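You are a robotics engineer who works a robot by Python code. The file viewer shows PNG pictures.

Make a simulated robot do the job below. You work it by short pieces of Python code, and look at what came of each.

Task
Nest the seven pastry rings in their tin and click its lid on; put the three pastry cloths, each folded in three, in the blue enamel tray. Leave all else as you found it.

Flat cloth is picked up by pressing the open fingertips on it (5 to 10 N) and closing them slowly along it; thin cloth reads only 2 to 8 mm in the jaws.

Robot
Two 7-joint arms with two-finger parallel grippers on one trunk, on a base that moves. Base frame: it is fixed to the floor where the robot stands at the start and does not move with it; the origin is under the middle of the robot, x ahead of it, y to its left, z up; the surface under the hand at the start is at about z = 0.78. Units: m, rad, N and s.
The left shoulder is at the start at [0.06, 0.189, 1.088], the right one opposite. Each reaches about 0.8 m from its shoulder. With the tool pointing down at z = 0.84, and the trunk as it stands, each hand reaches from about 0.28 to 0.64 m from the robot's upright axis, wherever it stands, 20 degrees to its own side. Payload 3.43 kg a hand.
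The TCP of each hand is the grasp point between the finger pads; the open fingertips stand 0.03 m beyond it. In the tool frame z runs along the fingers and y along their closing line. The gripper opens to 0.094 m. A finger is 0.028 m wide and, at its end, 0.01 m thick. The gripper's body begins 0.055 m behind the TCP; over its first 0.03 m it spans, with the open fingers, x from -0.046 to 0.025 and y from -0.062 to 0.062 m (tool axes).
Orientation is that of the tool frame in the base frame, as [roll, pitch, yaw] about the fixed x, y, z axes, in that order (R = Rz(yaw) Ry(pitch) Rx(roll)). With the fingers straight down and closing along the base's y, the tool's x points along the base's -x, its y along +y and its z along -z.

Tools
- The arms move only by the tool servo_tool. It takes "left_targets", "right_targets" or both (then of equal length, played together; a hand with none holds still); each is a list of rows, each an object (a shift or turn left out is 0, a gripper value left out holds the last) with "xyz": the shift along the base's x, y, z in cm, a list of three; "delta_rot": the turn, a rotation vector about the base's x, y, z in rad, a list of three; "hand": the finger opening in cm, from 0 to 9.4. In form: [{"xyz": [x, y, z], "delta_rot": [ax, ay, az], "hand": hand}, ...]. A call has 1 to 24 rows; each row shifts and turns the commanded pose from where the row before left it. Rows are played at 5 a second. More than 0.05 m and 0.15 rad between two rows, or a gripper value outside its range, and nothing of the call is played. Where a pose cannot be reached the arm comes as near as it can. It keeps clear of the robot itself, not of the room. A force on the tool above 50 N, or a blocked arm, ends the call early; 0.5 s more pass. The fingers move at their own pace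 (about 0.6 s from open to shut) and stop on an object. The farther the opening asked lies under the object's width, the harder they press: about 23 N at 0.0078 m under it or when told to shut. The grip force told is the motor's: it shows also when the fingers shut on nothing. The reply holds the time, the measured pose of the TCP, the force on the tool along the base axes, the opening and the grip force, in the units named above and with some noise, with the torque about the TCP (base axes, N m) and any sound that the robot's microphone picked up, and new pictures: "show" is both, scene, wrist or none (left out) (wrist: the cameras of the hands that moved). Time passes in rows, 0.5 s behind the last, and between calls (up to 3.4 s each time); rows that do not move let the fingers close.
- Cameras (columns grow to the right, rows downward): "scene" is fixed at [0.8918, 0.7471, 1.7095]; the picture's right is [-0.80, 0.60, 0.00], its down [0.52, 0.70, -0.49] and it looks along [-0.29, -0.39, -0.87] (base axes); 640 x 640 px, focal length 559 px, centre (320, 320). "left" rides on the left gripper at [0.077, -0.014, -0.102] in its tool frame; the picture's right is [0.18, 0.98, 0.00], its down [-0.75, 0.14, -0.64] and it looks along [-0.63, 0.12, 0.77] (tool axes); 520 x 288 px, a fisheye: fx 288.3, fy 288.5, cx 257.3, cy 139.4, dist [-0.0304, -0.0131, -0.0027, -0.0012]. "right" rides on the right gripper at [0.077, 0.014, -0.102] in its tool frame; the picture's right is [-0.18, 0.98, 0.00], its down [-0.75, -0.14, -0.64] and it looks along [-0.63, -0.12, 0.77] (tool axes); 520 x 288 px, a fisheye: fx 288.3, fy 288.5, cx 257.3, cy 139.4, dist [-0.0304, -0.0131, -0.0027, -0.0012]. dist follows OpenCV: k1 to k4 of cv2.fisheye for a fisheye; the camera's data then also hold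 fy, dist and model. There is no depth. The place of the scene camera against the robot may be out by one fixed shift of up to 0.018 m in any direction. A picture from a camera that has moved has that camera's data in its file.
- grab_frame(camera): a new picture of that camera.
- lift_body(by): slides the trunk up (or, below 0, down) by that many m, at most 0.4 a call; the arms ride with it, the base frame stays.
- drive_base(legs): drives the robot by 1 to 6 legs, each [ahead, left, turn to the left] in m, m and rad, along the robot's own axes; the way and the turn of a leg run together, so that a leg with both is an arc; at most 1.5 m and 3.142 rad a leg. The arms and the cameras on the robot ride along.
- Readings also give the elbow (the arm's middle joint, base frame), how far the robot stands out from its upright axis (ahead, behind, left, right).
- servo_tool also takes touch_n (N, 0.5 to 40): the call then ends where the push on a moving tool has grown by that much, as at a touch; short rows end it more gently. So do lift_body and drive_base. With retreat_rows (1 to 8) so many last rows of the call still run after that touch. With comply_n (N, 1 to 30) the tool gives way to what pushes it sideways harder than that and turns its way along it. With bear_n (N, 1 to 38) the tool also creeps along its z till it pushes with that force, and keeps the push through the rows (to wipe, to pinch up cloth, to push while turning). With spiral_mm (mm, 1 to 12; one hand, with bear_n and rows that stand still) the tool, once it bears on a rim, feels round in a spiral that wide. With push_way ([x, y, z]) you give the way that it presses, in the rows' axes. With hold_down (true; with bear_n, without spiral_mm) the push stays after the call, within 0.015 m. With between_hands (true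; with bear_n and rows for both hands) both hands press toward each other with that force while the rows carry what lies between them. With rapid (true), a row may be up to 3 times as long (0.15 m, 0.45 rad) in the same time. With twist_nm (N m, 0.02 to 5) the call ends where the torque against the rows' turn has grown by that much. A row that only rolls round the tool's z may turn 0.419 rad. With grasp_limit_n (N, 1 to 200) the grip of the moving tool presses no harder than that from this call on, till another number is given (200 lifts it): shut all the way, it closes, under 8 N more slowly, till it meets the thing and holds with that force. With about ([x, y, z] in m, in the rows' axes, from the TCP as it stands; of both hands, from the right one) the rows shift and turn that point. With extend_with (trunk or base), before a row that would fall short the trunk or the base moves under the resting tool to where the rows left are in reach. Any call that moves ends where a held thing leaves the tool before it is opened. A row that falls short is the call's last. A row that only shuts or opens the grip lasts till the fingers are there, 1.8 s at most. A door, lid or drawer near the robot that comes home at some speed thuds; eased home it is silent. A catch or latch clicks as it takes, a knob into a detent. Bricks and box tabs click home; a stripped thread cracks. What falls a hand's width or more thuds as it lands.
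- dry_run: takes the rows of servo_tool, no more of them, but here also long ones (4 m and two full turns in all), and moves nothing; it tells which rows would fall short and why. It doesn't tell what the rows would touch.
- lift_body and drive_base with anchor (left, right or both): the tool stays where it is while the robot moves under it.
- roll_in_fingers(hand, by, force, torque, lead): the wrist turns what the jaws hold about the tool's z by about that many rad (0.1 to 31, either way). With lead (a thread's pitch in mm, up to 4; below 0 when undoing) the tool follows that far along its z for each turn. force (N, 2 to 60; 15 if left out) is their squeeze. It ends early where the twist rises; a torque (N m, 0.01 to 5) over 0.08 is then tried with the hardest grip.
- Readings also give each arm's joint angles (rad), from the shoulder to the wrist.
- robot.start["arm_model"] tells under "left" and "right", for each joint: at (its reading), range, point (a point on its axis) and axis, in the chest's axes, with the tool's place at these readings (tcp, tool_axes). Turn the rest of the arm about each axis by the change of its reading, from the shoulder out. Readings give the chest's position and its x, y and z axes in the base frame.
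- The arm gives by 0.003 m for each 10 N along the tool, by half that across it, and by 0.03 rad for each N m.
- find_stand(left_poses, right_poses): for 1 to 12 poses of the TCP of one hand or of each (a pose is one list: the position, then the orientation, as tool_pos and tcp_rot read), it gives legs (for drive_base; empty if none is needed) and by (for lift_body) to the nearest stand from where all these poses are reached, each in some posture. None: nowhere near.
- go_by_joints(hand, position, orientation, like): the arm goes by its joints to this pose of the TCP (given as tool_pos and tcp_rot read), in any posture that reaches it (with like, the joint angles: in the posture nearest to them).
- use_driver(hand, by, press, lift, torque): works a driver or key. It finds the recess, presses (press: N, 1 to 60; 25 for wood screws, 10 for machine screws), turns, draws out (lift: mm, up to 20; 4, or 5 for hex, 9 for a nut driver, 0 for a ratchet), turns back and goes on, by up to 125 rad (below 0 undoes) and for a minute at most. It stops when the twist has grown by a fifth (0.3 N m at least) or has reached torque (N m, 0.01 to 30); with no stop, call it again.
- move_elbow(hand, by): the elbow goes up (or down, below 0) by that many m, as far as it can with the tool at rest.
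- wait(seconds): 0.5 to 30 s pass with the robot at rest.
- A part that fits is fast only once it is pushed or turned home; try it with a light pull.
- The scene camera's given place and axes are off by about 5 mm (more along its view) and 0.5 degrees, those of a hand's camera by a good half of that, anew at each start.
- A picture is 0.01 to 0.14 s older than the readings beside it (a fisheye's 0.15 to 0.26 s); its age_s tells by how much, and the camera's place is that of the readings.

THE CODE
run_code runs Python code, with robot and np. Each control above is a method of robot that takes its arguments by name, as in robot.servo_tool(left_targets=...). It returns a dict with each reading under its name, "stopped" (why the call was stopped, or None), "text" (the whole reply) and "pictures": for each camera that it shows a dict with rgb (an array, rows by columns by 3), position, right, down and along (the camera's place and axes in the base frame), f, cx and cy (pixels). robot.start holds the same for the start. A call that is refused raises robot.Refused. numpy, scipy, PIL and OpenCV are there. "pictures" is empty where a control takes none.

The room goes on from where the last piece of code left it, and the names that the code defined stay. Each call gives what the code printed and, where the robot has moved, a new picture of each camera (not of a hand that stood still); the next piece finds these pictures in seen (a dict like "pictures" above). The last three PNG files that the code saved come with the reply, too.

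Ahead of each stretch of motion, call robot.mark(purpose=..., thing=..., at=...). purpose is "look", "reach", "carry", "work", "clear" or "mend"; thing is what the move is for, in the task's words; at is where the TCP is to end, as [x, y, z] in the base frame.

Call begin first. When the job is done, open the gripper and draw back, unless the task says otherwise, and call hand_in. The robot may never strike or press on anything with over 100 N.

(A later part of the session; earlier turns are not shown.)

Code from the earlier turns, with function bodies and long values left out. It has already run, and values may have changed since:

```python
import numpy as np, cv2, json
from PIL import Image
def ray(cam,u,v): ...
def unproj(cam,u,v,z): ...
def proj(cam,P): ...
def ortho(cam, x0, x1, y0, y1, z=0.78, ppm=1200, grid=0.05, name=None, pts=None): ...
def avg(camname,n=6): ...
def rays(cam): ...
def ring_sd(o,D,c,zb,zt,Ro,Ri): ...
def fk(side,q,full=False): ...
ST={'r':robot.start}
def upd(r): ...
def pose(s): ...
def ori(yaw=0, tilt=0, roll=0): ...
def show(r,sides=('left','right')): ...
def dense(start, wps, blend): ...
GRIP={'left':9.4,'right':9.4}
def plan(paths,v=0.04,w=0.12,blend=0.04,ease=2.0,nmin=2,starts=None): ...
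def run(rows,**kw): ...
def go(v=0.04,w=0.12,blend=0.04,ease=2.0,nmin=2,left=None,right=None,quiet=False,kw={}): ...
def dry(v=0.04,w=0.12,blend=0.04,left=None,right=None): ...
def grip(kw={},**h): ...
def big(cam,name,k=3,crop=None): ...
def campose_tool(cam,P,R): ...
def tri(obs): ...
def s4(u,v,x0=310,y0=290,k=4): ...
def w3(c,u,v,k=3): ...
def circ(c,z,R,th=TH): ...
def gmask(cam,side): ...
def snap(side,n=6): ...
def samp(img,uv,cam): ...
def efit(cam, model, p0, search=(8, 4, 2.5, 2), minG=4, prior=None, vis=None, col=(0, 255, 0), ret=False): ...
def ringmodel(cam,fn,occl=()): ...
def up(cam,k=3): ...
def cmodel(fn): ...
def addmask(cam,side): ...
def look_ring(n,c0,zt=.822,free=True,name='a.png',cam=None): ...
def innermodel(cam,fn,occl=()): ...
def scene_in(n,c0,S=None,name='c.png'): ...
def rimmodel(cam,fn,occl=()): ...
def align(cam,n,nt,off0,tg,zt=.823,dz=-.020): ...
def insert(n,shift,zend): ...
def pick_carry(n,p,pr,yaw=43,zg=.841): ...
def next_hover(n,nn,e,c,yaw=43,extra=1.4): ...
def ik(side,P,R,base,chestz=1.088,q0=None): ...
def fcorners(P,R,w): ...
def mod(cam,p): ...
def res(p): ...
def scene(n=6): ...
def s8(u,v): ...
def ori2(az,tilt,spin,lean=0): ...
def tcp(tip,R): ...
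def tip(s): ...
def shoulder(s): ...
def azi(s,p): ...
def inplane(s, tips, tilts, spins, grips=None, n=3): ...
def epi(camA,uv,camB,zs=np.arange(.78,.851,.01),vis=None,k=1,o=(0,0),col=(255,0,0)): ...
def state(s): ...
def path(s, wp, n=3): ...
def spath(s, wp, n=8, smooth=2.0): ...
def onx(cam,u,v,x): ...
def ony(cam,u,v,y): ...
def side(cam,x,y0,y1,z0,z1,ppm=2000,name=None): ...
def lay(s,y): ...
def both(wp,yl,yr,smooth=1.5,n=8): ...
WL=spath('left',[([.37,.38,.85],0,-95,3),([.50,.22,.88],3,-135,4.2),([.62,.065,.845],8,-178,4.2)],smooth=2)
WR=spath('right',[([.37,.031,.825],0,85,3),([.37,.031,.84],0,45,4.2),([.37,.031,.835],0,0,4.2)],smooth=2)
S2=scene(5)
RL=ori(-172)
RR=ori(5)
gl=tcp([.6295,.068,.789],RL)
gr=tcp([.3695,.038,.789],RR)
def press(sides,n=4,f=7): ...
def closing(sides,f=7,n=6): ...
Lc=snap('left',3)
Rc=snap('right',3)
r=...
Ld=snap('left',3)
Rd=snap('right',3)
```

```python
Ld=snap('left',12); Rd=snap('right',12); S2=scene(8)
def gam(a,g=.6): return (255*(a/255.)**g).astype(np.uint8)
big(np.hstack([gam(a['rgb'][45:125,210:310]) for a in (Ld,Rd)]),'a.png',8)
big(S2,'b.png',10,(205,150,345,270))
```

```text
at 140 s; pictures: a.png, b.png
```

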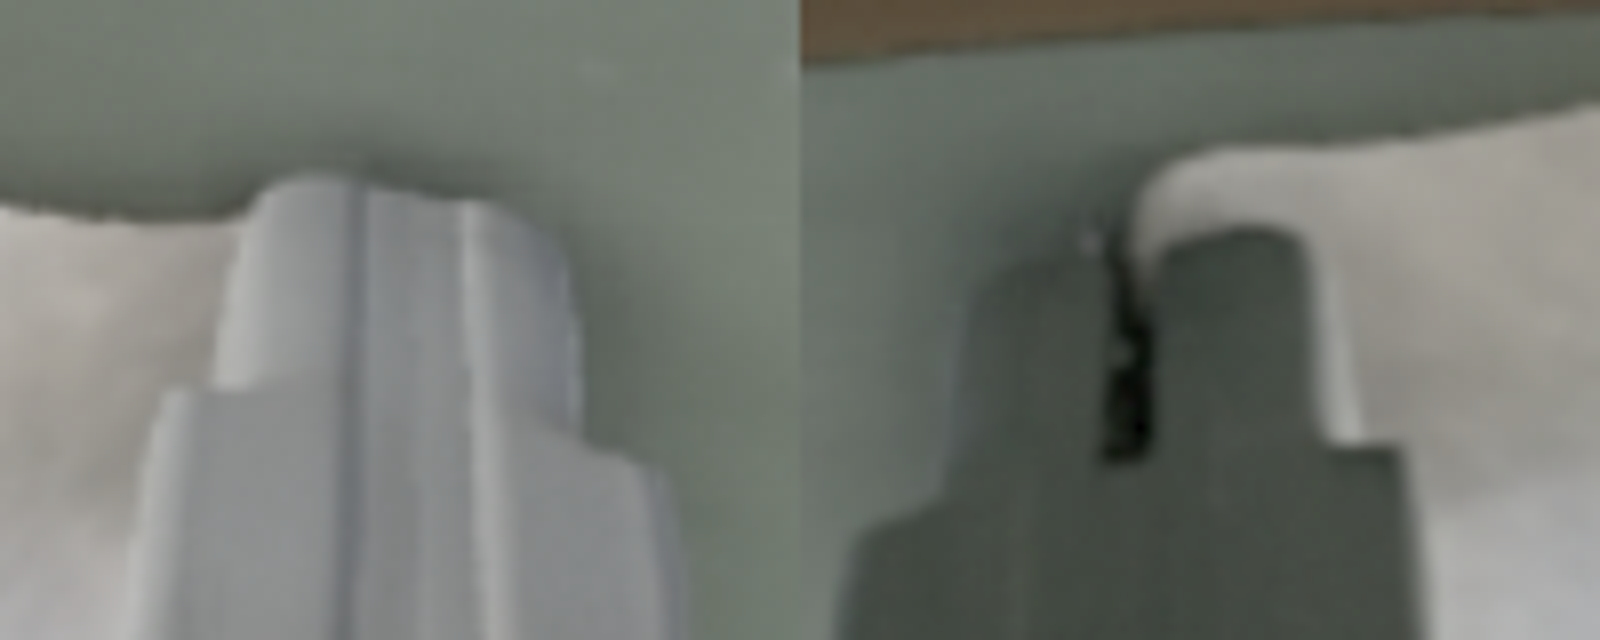

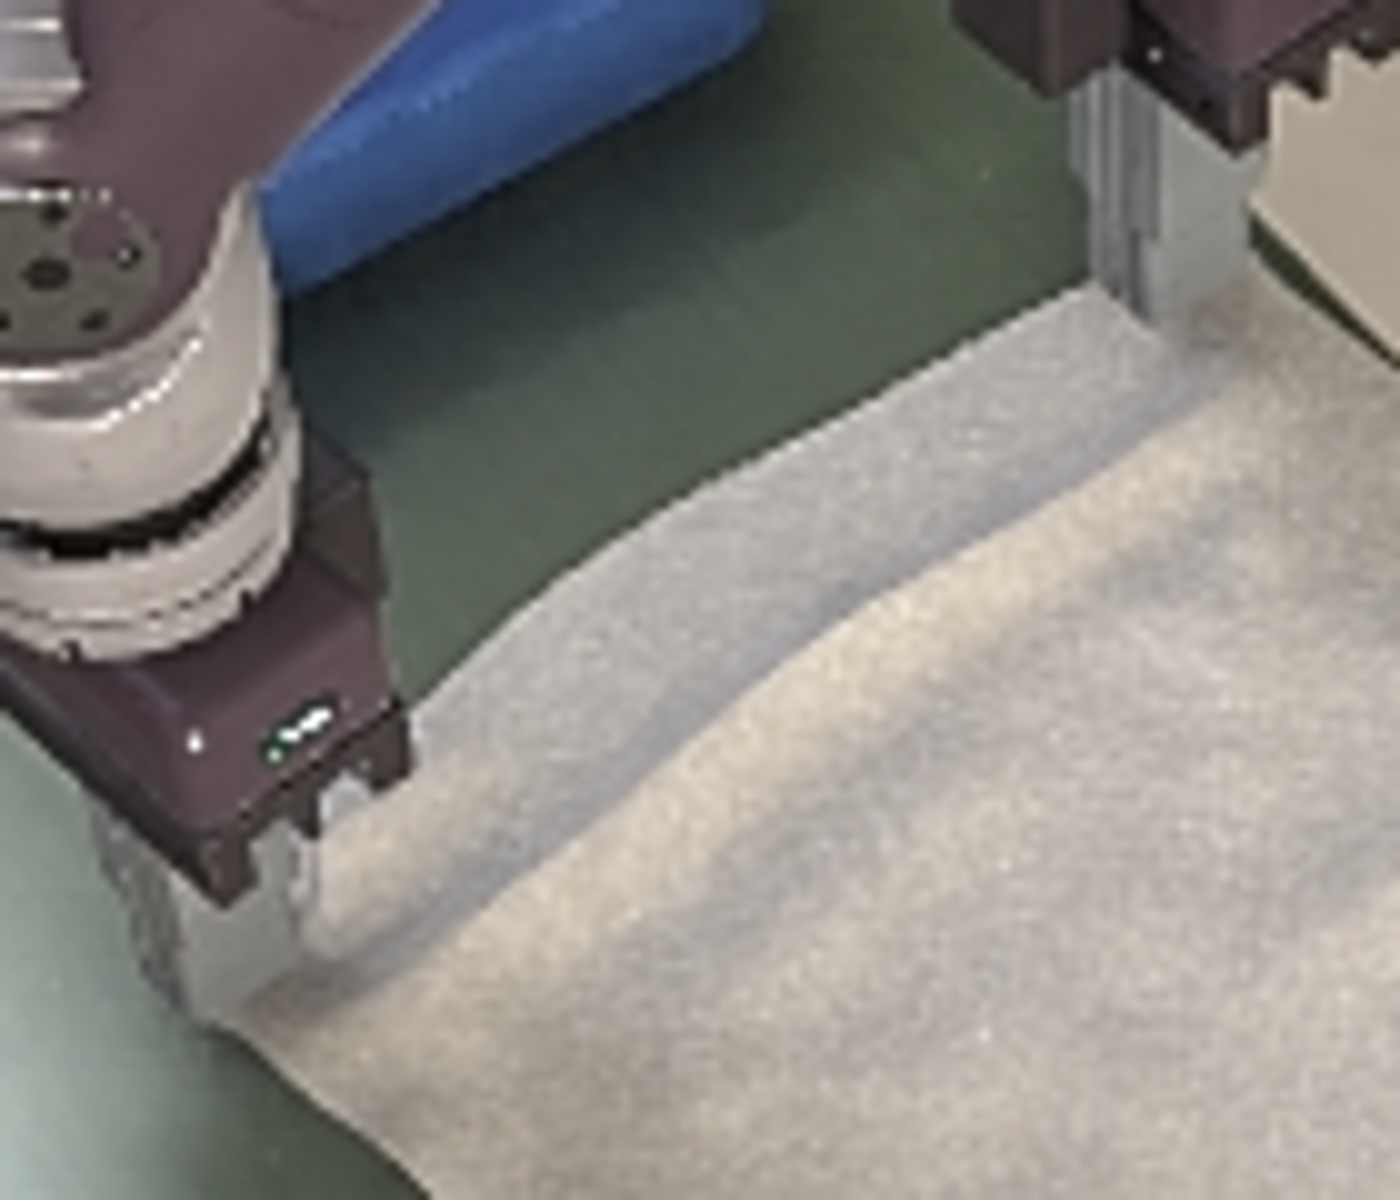

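```python
robot.mark(purpose='mend',thing='white pastry cloth',at=[.626,.092,.835])
P,R=pose('left')
r=go(left=[(P+[0,0,.024],RL,0),([.626,.092,.838],RL,4.2)],v=.016,blend=.008,ease=1)
Ld=snap('left',6); S2=scene(6)
big(Ld,'a.png',5,(130,0,390,190)); big(S2,'b.png',8,(205,150,345,280))
```

```text
rows 4
t 142.0 stopped: None base [0.0857, 0.1074, 0.006] chest z 1.2094
  left [0.6259, 0.0928, 0.8342] yaw/tilt/roll [-1.72e+02  1.00e-01  0.00e+00] F [0.5, -0.4, 0.2] w 0.0418 g 0.1
  * left joints allow a turn about the tool's z of [0.349, -5.585]
at 142 s; pictures: scene, left, a.png, b.png
```

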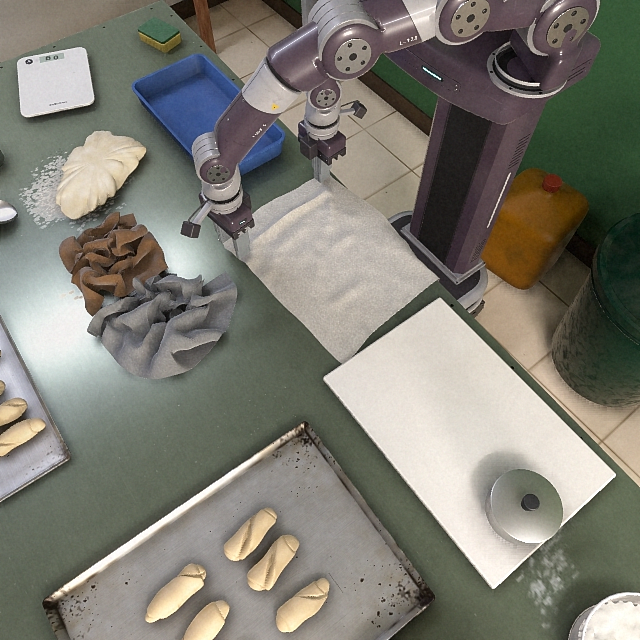

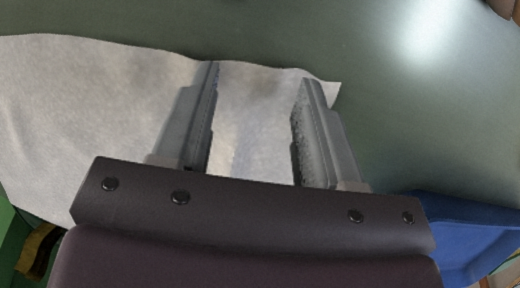

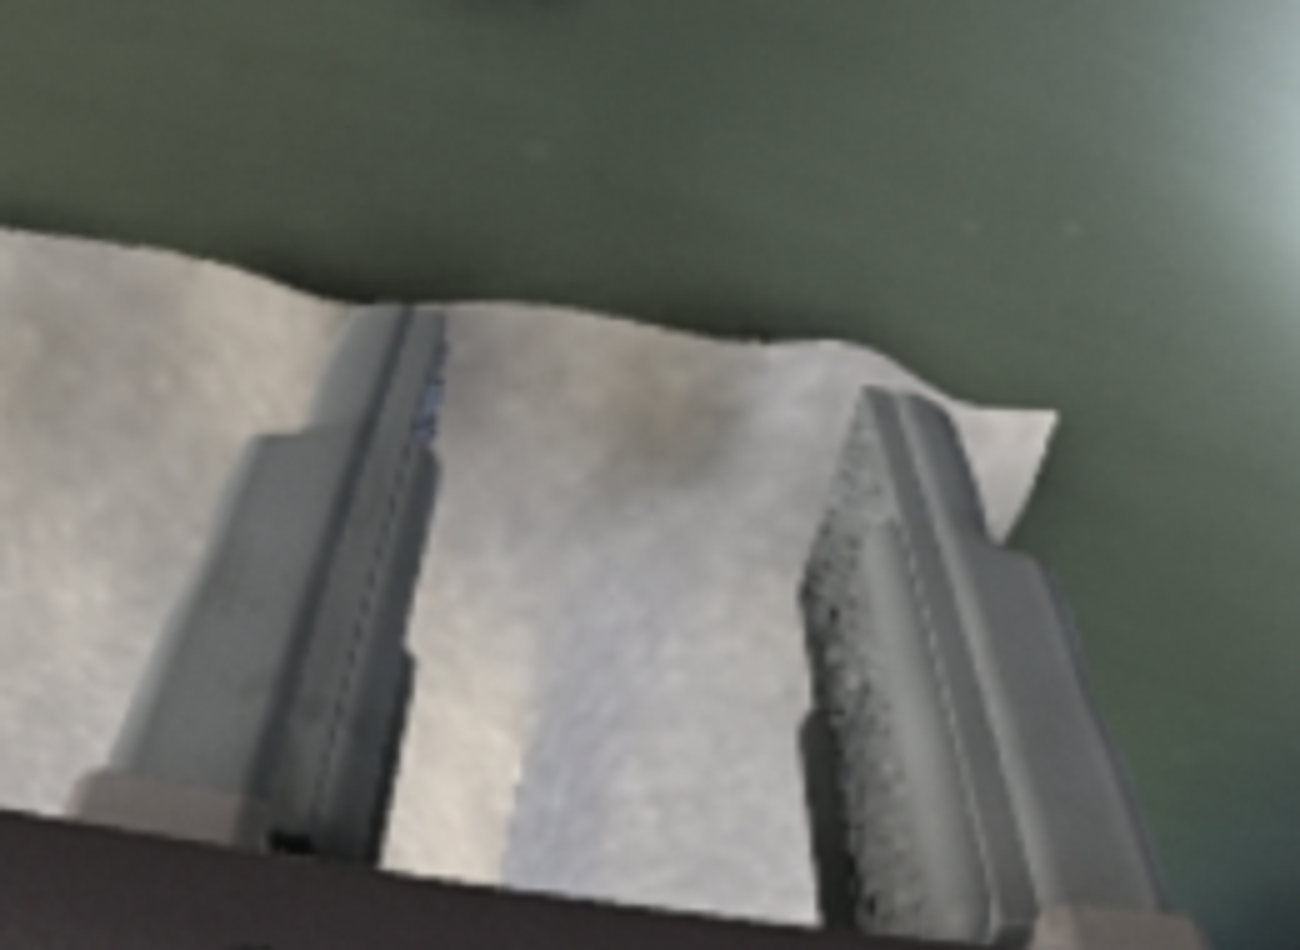

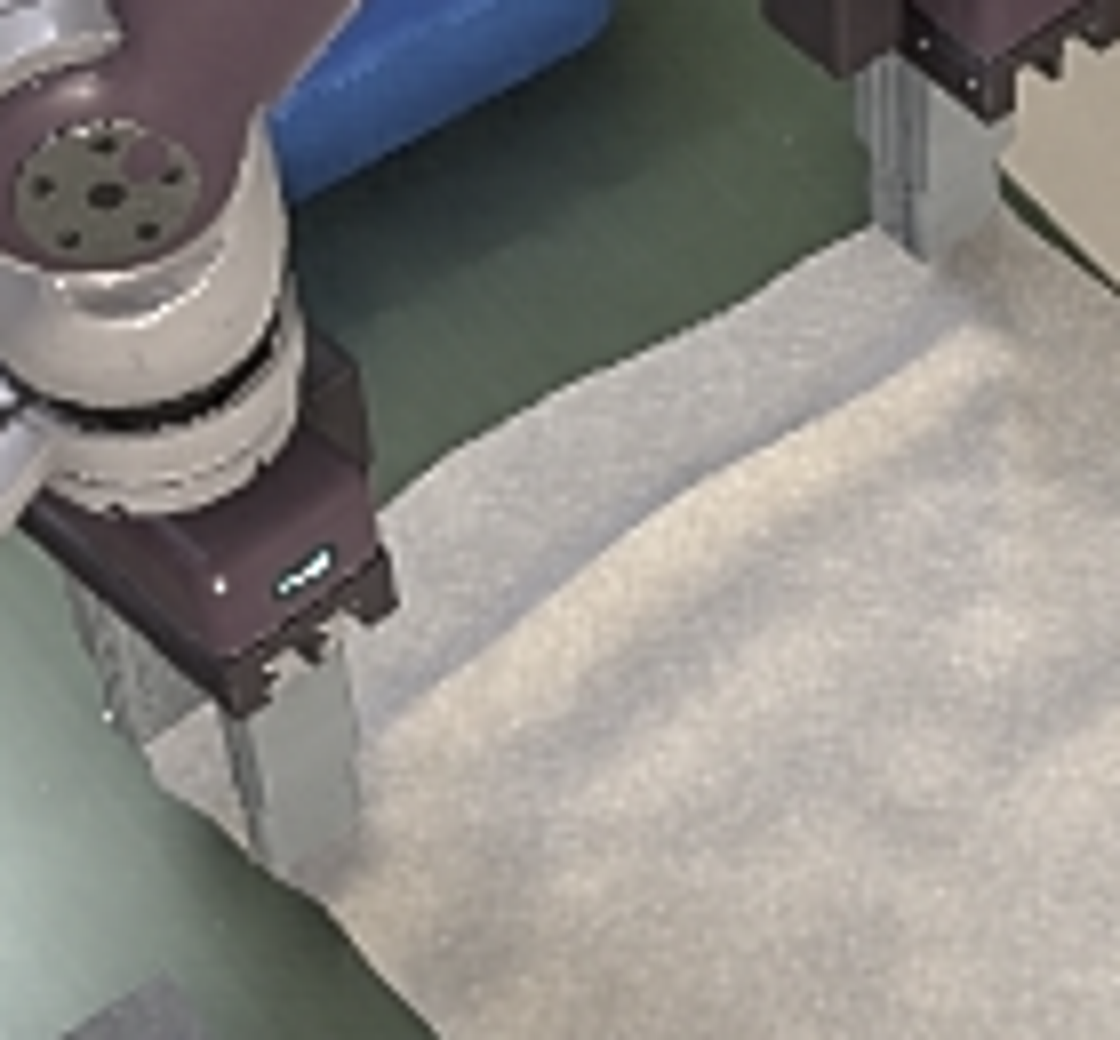

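```python
q=[unproj(Ld,130+u/5-.5,v/5-.5,.783) for u,v in [(1057,411),(1005,540),(830,340),(520,303),(200,255)]]; print(np.round(q,4))
c=q[0]; d=np.array([np.cos(np.radians(8)),np.sin(np.radians(8)),0]); n=np.array([-d[1],d[0],0])
t=c-.020*d+(.010+.021)*n; t[2]=.785; print(t)
gl=tcp(t,RL)
robot.mark(purpose='mend',thing='white pastry cloth',at=gl.tolist())
r=go(left=[(gl+[0,0,.012],RL),(gl,)],v=.012,blend=.006,ease=1)
r=press(('left',),n=4,f=8)
Lc=snap('left',3)
r=run({'left':[{'hand':2.8},{'hand':1.4},{'hand':0}]},bear_n=8); show(r,('left',))
Ld=snap('left',6)
big(np.hstack([gam(a['rgb'][30:150,180:350],.8) for a in (Lc,Ld)]),'a.png',4.6)
```

```text
[[0.6399 0.043  0.783 ]
 [0.6202 0.0405 0.783 ]
 [0.6387 0.0733 0.783 ]
 [0.6317 0.1091 0.783 ]
 [0.6273 0.147  0.783 ]]
[0.61574572 0.07086678 0.785     ]
rows 4
t 143.5 stopped: None base [0.0857, 0.1074, 0.006] chest z 1.2094
  left [0.6159, 0.0712, 0.8147] yaw/tilt/roll [-172.     0.2    0. ] F [0.2, 0.0, 0.2] w 0.0418 g 0.0
  * left joints allow a turn about the tool's z of [0.349, -5.585]
t 144.5 stopped: None base [0.0857, 0.1074, 0.006] chest z 1.2095
  left [0.6161, 0.071, 0.81] yaw/tilt/roll [-1.72e+02 -0.00e+00  1.00e-01] F [-0.5, -1.1, 8.8] w 0.0418 g 0.0
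  * left_mean force [0.17, -0.44, 3.48]
  * right_mean force [0.29, 0.12, 8.72]
  * left joints allow a turn about the tool's z of [0.349, -5.585]
t 150.9 stopped: None base [0.0857, 0.1074, 0.006] chest z 1.2093
  left [0.6165, 0.0707, 0.81] yaw/tilt/roll [-1.72e+02 -1.00e-01  1.00e-01] F [0.4, -1.2, 7.5] w 0.0043 g 2.8
  * left_mean force [0.13, -0.96, 8.03]
  * right_mean force [0.04, 0.18, 8.5]
  * left joints allow a turn about the tool's z of [0.349, -5.585]
at 151 s; pictures: scene, left, a.png
```

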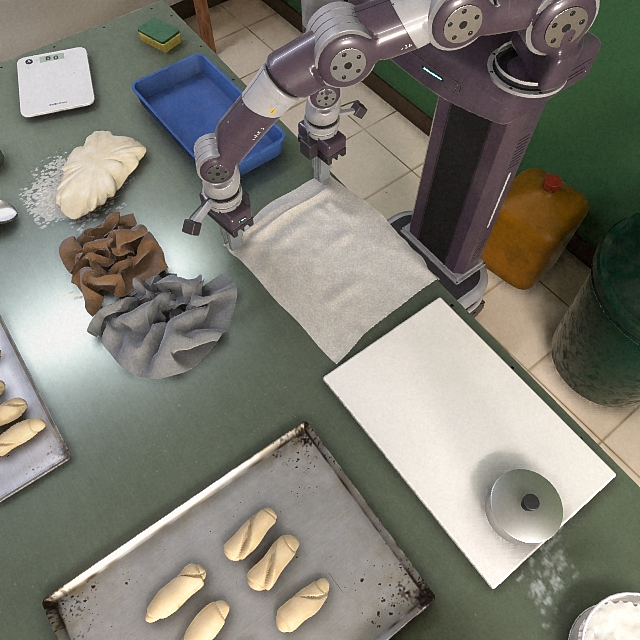

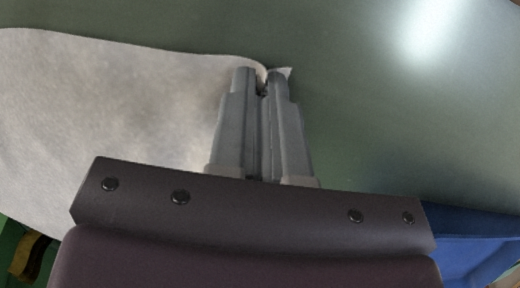

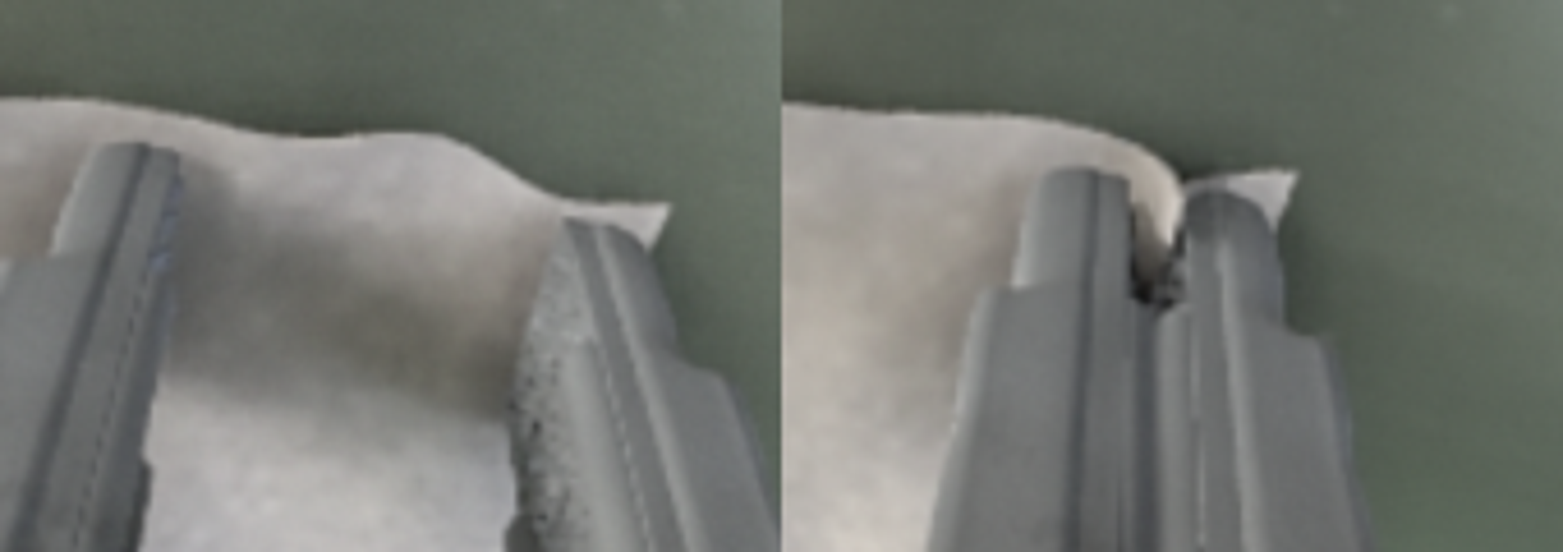

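```python
r=run({'left':[{'hand':0}],'right':[{'hand':0}]}); show(r)
def pair(wp,D,smooth=2,yl0=-180,yr0=0):
    # wp: (centre xyz, heading of right->left, tilt)
    L=[];R_=[]
    for c,ph,t in wp:
        d=np.array([np.cos(np.radians(ph)),np.sin(np.radians(ph)),0])*D/2
        L.append((np.array(c)+d,t,ph+yl0)); R_.append((np.array(c)-d,t,ph+yr0))
    return spath('left',L,smooth=smooth),spath('right',R_,smooth=smooth)
def dist(WL,WR): return [round(float(np.linalg.norm((a[0]+a[1].apply([0,0,.03]))-(b[0]+b[1].apply([0,0,.03])))),3) for a,b in list(zip(WL,WR))[::3]]
WL,WR=pair([([.493,.075,.88],8,2),([.49,.11,.98],20,8),([.485,.125,1.07],45,14),([.48,.12,1.14],70,18),([.48,.107,1.19],90,20)],.255)
print(dist(WL,WR),state('left'),state('right')); dry(left=WL,right=WR,blend=0)
```

```text
t 151.4 stopped: None base [0.0857, 0.1074, 0.006] chest z 1.2093
  left [0.6164, 0.0707, 0.81] yaw/tilt/roll [-1.72e+02 -1.00e-01  1.00e-01] F [0.5, -1.0, 6.8] w 0.0043 g 2.4
  right [0.3698, 0.0395, 0.8135] yaw/tilt/roll [4.8 0.2 0.3] F [0.2, 1.0, 6.2] w 0.0019 g 18.8
  * left_mean force [0.54, -1.1, 6.48]
  * right_mean force [0.09, 0.59, 8.7]
  * left joints allow a turn about the tool's z of [0.349, -5.585]
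  * right joints allow a turn about the tool's z of [5.411, -6.283]
[0.249, 0.252, 0.254, 0.254, 0.253, 0.252, 0.249, 0.25, 0.25, 0.249, 0.251, 0.251, 0.251, 0.255] (array([0.61646608, 0.07066106, 0.7800001 ]), np.float64(0.1458055852902196), np.float64(-146.99405447868583), np.float64(-24.984608741501745)) (array([0.36990557, 0.03967721, 0.78350071]), np.float64(0.34176267953484435), np.float64(-24.597134594120106), np.float64(29.386721388676627))
N 18 every row is in reach
at 152 s; pictures: scene
```

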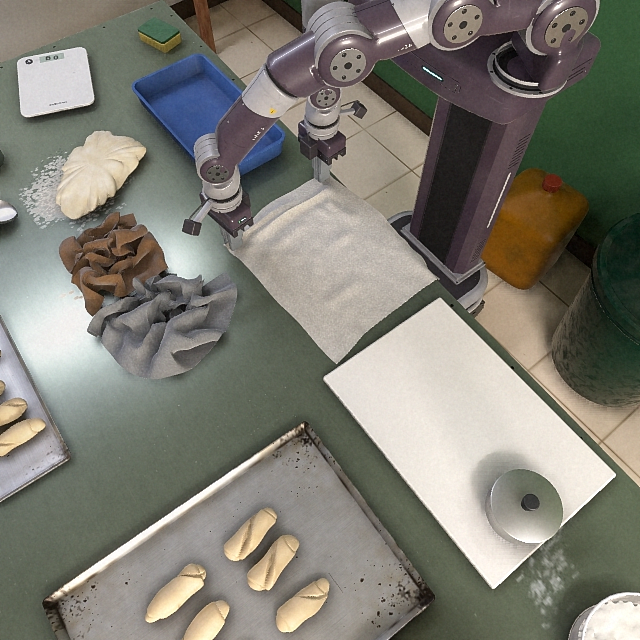

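```python
r=run({'left':[{'hand':0},{'hand':0}]},grasp_limit_n=200); show(r,('left',)); print(r['text'][-400:])
```

```text
t 152.0 stopped: None base [0.0857, 0.1074, 0.006] chest z 1.2093
  left [0.6165, 0.0707, 0.81] yaw/tilt/roll [-1.72e+02 -1.00e-01  1.00e-01] F [0.5, -1.0, 6.7] w 0.0043 g 2.7
  * left_mean force [0.57, -1.09, 6.47]
  * right_mean force [0.07, 0.34, 8.48]
  * left joints allow a turn about the tool's z of [0.349, -5.585]
97, 0.443, 1.318, 1.372, 0.929, 0.003, -0.508]
right_elbow: [0.336, 0.0208, 1.289]
left joints allow a turn about the tool's z of: [0.349, -5.585]
trunk travel left (down, up): [-0.782, 0.208]
robot x, y, heading: [0.0857, 0.1074, 0.006]
stands out: [0.64, 0.24, 0.28, 0.28]
chest position: [0.0851, 0.1035, 1.2093]
chest axes: [[1.0, 0.0076, -0.0009], [-0.0076, 1.0, 0.0003], [0.0009, -0.0003, 1.0]]
at 152 s; pictures: scene
```

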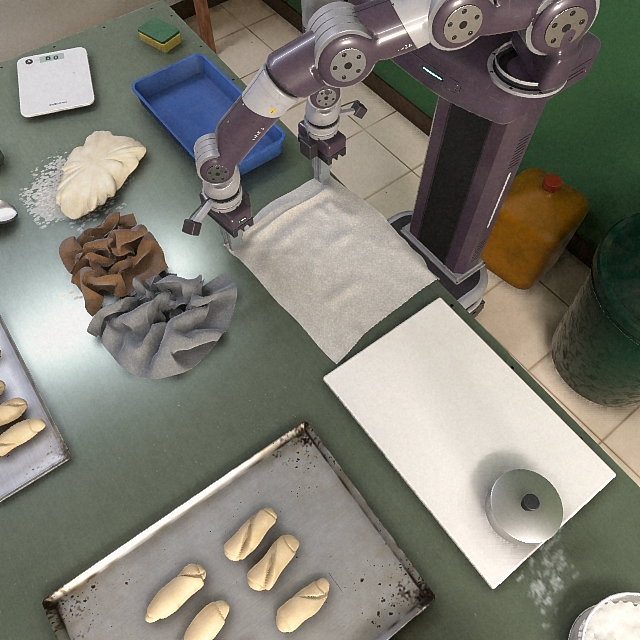

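```python
robot.mark(purpose='mend',thing='white pastry cloth',at=[.6165,.0707,.81])
r=run({'left':[{'hand':0.8},{'hand':0},{}]}); show(r,('left',))
Ld=snap('left',6); big(gam(Ld['rgb'][30:150,180:350],.8),'a.png',5)
```

```text
t 158.2 stopped: None base [0.0857, 0.1074, 0.006] chest z 1.2093
  left [0.6165, 0.0706, 0.8103] yaw/tilt/roll [-1.72e+02 -1.00e-01  2.00e-01] F [0.4, -0.3, 0.4] w 0.0022 g 13.3
  * left_mean force [0.2, -0.17, 0.57]
  * right_mean force [-0.27, 0.07, 8.88]
  * left joints allow a turn about the tool's z of [0.349, -5.585]
at 158 s; pictures: scene, a.png
```

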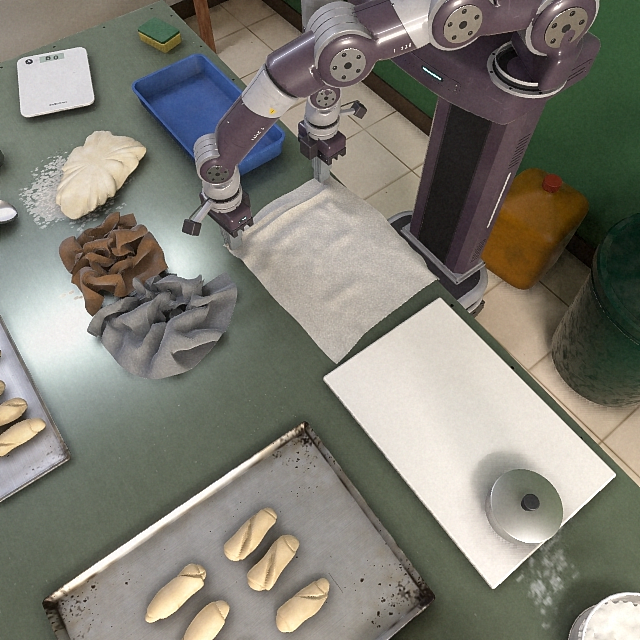

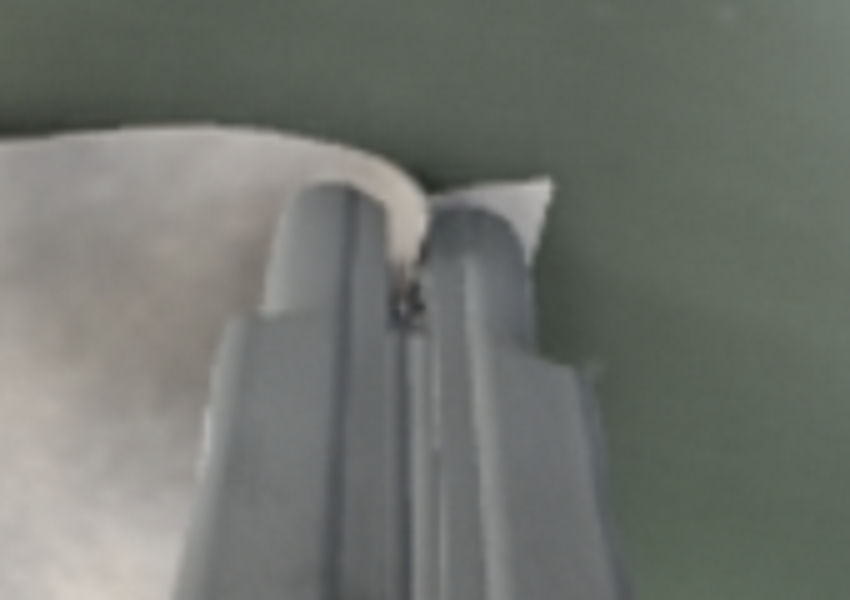

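```python
WL,WR=pair([([.493,.075,.88],8,2),([.49,.11,.98],20,8),([.485,.125,1.07],45,14),([.48,.12,1.14],70,18),([.48,.107,1.19],90,20)],.255)
robot.mark(purpose='carry',thing='white pastry cloth',at=WL[-1][0].tolist())
r=go(left=WL,right=WR,blend=0,v=.025,w=.1,ease=2.5); print(r['left_joint angles'],r['right_joint angles'],tip('left'),tip('right'))
Sb=scene(6); Lb=snap('left',4); Rb=snap('right',4)
side(Sb,.48,-.12,.33,.78,1.25,name='a.png'); big(np.vstack([Lb['rgb'],Rb['rgb']]),'c.png',2.4)
```

```text
rows 24
t 163.6 stopped: None base [0.0857, 0.1074, 0.006] chest z 1.2088
  left [0.4689, 0.2366, 1.2145] yaw/tilt/roll [-90.6   3.5  19.4] F [0.4, -1.4, 0.2] w 0.0022 g 13.1
  right [0.4699, -0.0233, 1.2146] yaw/tilt/roll [ 90.7   3.7 -19.6] F [-0.2, 1.3, 0.2] w 0.0015 g 18.7
  * left joints allow a turn about the tool's z of [1.571, -4.363]
  * right joints allow a turn about the tool's z of [4.363, -1.571]
[-0.176, -0.133, 0.14, 2.135, 0.009, 0.656, -1.408] [-0.178, 0.03, -0.178, 2.311, 0.003, 0.63, -1.389] [0.4788456  0.23476749 1.18625594] [ 0.47992762 -0.02137375  1.1863912 ]
at 165 s; pictures: scene, right, left, a.png, c.png
```

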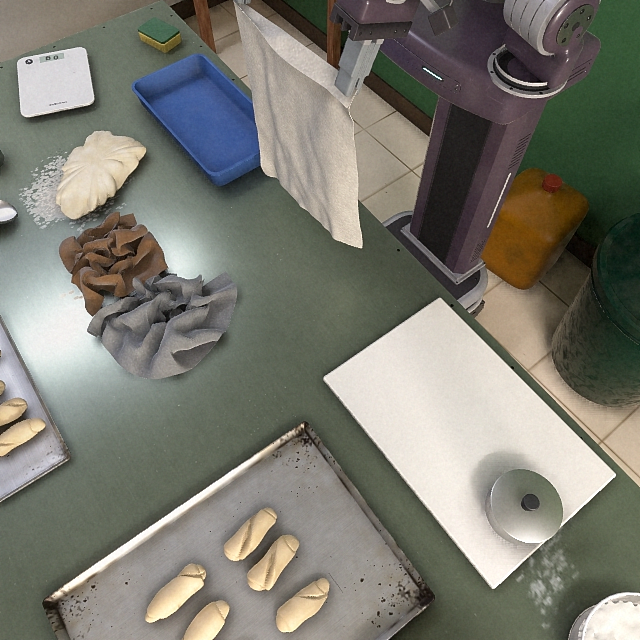

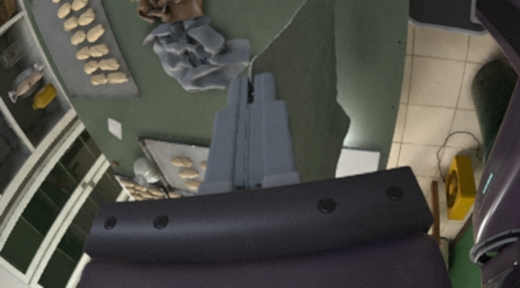

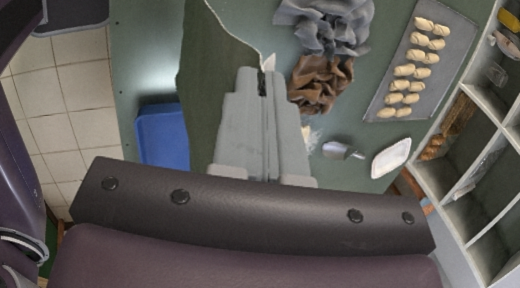

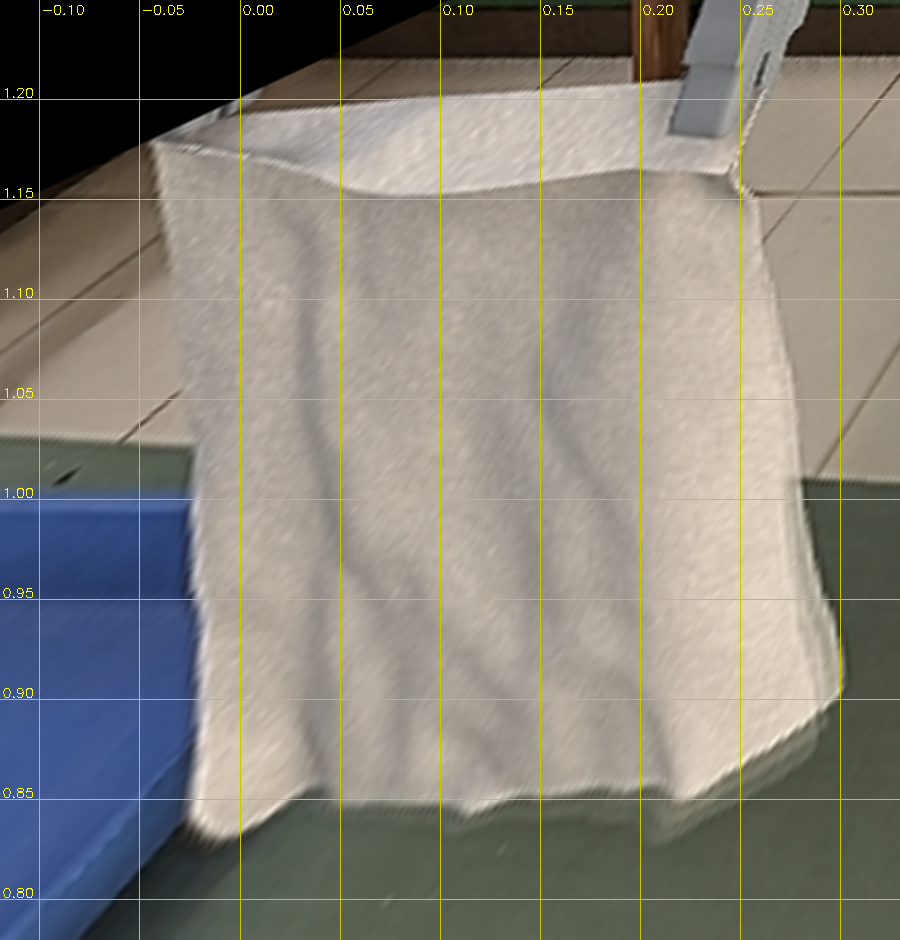

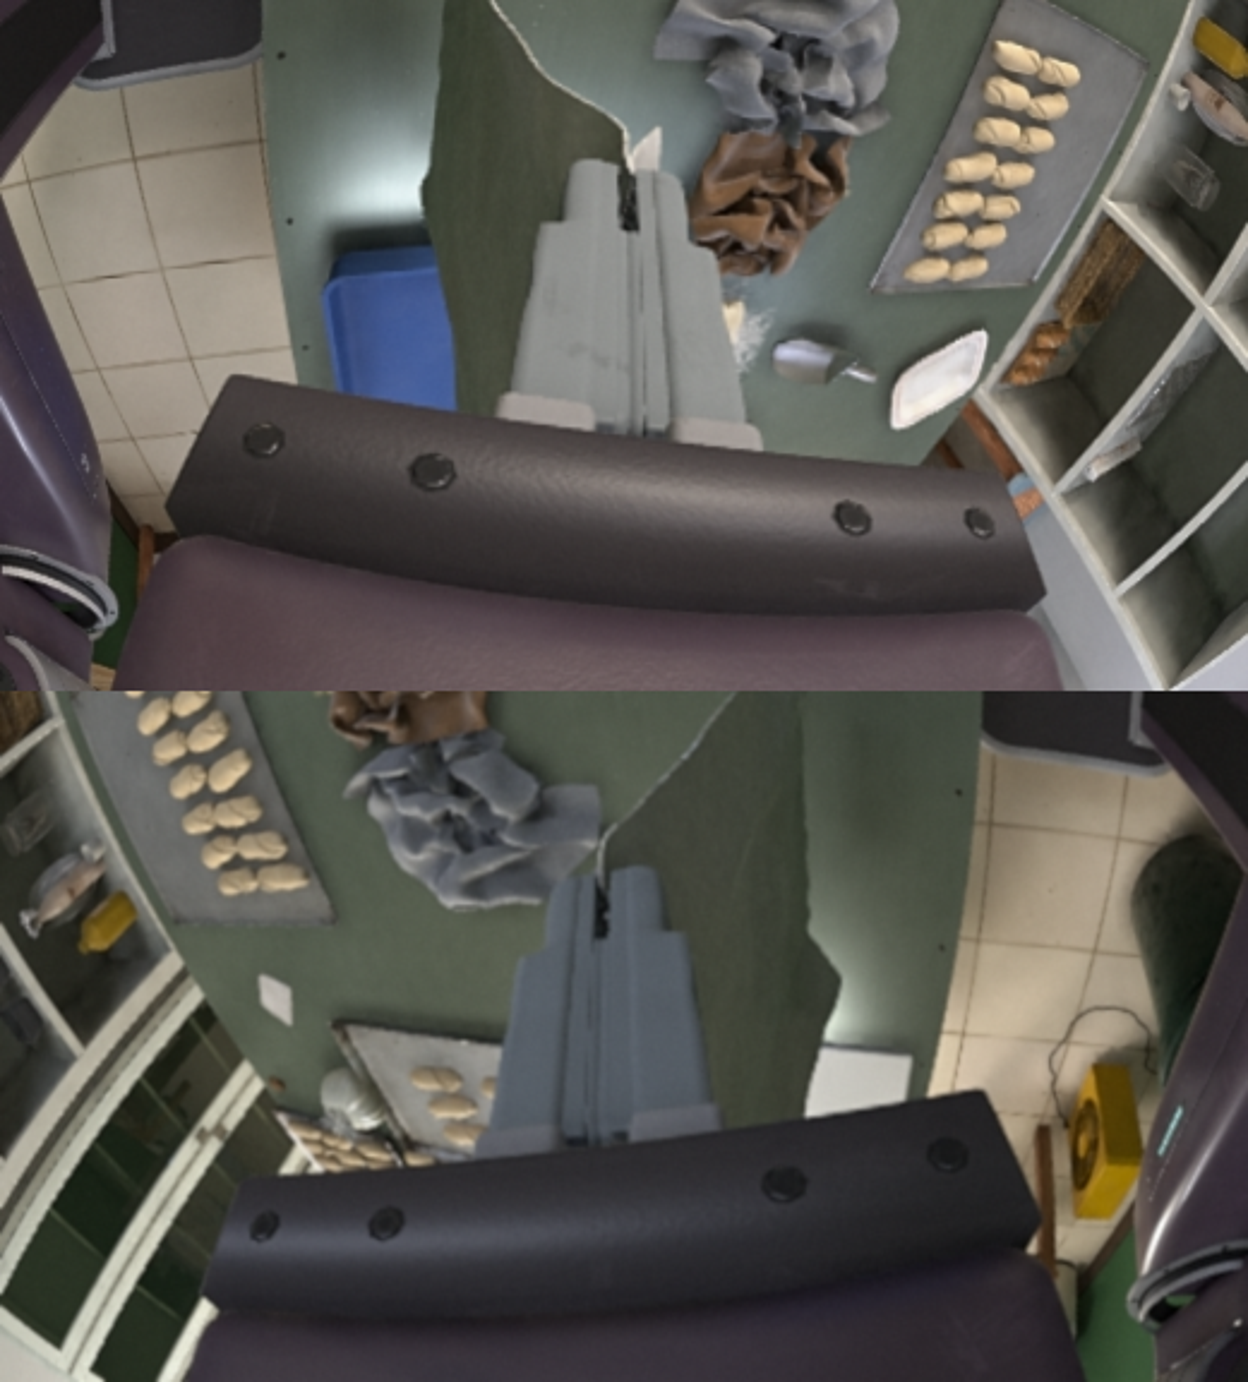

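```python
def sim(wp,Lh=.336,c=.018,speed=.10,mu=.7,N=34,dt=4e-4,snaps=None,tail=.5):
    wp=np.array(wp,float); ds=Lh/N; g=9.81; B=g*c**3
    X=np.stack([np.full(N+2,wp[0,0]),wp[0,1]-Lh+ds*np.arange(N+2)],-1); V=np.zeros_like(X)
    T=np.r_[0,np.cumsum(np.linalg.norm(np.diff(wp,axis=0),axis=1)/speed)]; ks=1.5e6; kc=2e5; th=.003
    I,J=np.meshgrid(np.arange(N+1),np.arange(N),indexing='ij'); far=(np.abs(I-J-.5)>2); out=[]; k=1; pi=pj=np.zeros(0,int)
    for it,t in enumerate(np.arange(0,T[-1]+tail,dt)):
        h=np.array([np.interp(t,T,wp[:,0]),np.interp(t,T,wp[:,1])]); X[N]=h; X[N+1]=h+[0,ds]
        E=np.diff(X,axis=0); l=np.linalg.norm(E,axis=1); U=E/l[:,None]; F=np.zeros_like(X); F[:,1]-=g
        f=(ks*(l-ds)+200*(np.diff(V,axis=0)*U).sum(1))[:,None]*U; F[:-1]+=f; F[1:]-=f
        a=np.arctan2(U[:-1,0]*U[1:,1]-U[:-1,1]*U[1:,0],(U[:-1]*U[1:]).sum(1))*B/ds**2; Nn=np.stack([-U[:,1],U[:,0]],-1)/l[:,None]
        f1=a[:,None]*Nn[:-1]; f2=a[:,None]*Nn[1:]; F[:-2]-=f1; F[1:-1]+=f1+f2; F[2:]-=f2
        F-=5*V
        if it%25==0:
            M=(X[:N]+X[1:N+1])/2; pi,pj=np.nonzero(far&(np.linalg.norm(X[:N+1,None]-M[None],axis=-1)<ds*.5+th+.004))
        if len(pi):
            d=X[pi]-X[pj]; u=np.clip((d*U[pj]).sum(1)/l[pj],0,1); d=d-u[:,None]*E[pj]; r_=np.linalg.norm(d,axis=1)+1e-9; n=d/r_[:,None]
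            fn=np.maximum(0,th-r_)*kc; rv=V[pi]-V[pj]*(1-u[:,None])-V[pj+1]*u[:,None]; vt=rv-(rv*n).sum(1)[:,None]*n; sp=np.linalg.norm(vt,axis=1)+1e-9
            ff=fn[:,None]*n-(np.minimum(mu*fn,sp*.25/dt)/sp)[:,None]*vt
            np.add.at(F,pi,ff); np.add.at(F,pj,-ff*(1-u[:,None])); np.add.at(F,pj+1,-ff*u[:,None])
        V+=F*dt
        m=X[:,1]+V[:,1]*dt<0
        jn=np.where(m,-X[:,1]/dt-V[:,1],0); V[:,1]+=jn; V[:,0]-=np.sign(V[:,0])*np.minimum(np.abs(V[:,0]),mu*jn)
        V[N:]=0; X+=V*dt
        if k<len(T) and t>=T[k]: out.append(X[:N+1].copy()); k+=1
    out.append(X[:N+1].copy()); return out
def draw(res,name,x0=.37,x1=.60,k=2000,H=.27):
    ims=[]
    for out in res:
        im=np.full((int(H*k)+20,int((x1-x0)*k),3),255,np.uint8)
        for x in(.39,.417,.541,.568): cv2.line(im,(int((x-x0)*k),0),(int((x-x0)*k),im.shape[0]),(200,200,200),1)
        for i,X in enumerate(out):
            p=np.stack([(X[:,0]-x0)*k,(H-X[:,1])*k],-1).astype(np.int32); last=i==len(out)-1
            cv2.polylines(im,[p],False,(0,0,0) if last else [(255,0,0),(0,160,0),(0,0,255),(200,150,0),(200,0,200),(0,170,170)][i%6],2 if last else 1,cv2.LINE_AA)
        ims.append(im)
    Image.fromarray(np.hstack(ims)).save(name)
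def folds(X):
    x=X[:,0]; s=np.linspace(0,1,len(x)); i=np.argmax(np.where(s<.6,x,-1)); j=np.argmin(np.where(s>.55,x,9)); return np.round([x[0],x[i],x[j],x[-1],X[:-6,1].max()],3)
import time; t0=time.time()
wp=[(.410,.345),(.420,.334),(.541,.222),(.535,.205),(.417,.105),(.42,.09),(.494,.02)]
res=[sim(wp,c=c) for c in(.012,.018,.025)]; print(time.time()-t0,[folds(o[-1]) for o in res]); draw(res,'a.png')
```

```text
16.642369747161865 [array([0.41 , 0.544, 0.427, 0.494, 0.011]), array([0.397, 0.533, 0.426, 0.494, 0.018]), array([0.41 , 0.536, 0.428, 0.494, 0.022])]
at 165 s; pictures: a.png
```

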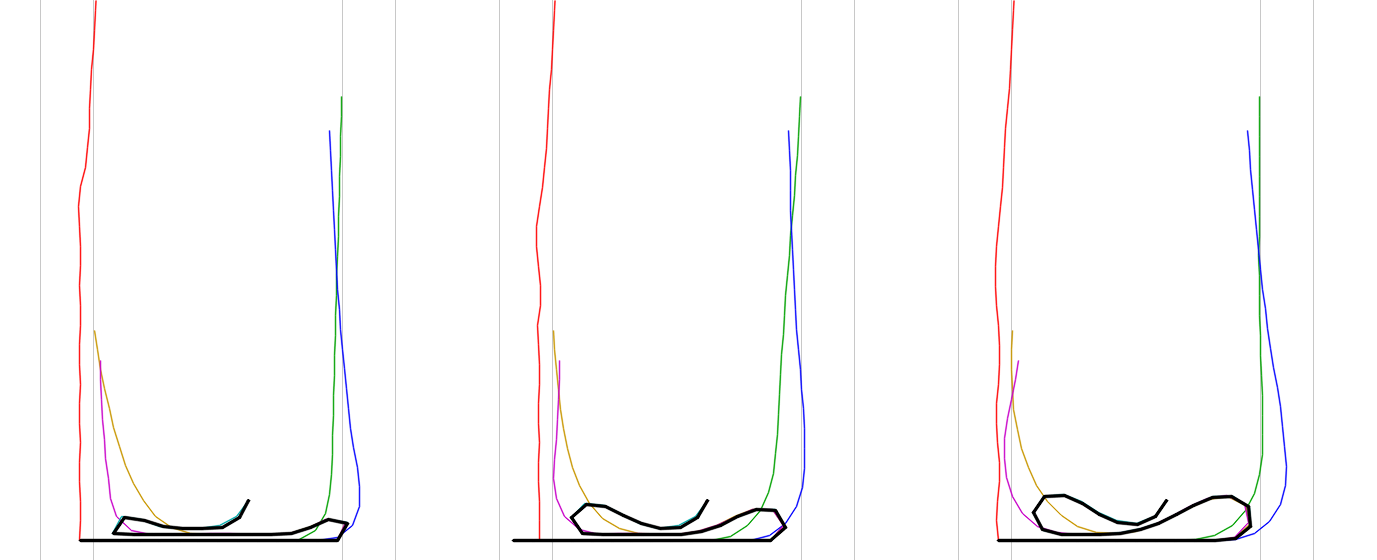

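```python
def drive_to(x,y,h=0):
    bx,by,bh=ST['r']['robot x, y, heading']; d=np.array([x-bx,y-by]); c,s=np.cos(bh),np.sin(bh)
    r=upd(robot.drive_base(legs=[[float(c*d[0]+s*d[1]),float(-s*d[0]+c*d[1]),float(h-bh)]])); show(r); return r
robot.mark(purpose='carry',thing='white pastry cloth',at=[.465,-.12,1.215])
r=drive_to(.08,-.25)
Sb=scene(6); Lb=snap('left',6); Rb=snap('right',6)
big(Sb,'a.png',5,(90,0,320,210))
Image.fromarray(np.vstack([ortho(c,.33,.63,-.5,.0,z=.83,ppm=2000) for c in(Lb,Rb)])).save('b.png')
big(np.vstack([Lb['rgb'][:200],Rb['rgb'][:200]]),'c.png',2.8)
```

```text
t 167.6 stopped: None base [0.0797, -0.2489, -0.006] chest z 1.2087
  left [0.4636, -0.1185, 1.2148] yaw/tilt/roll [-91.2   3.4  19.4] F [0.3, -1.5, 0.1] w 0.0022 g 13.2
  right [0.4624, -0.3782, 1.2154] yaw/tilt/roll [ 90.2   3.8 -19.7] F [0.0, 1.5, 0.0] w 0.0015 g 18.4
at 169 s; pictures: scene, right, left, a.png, b.png, c.png
```

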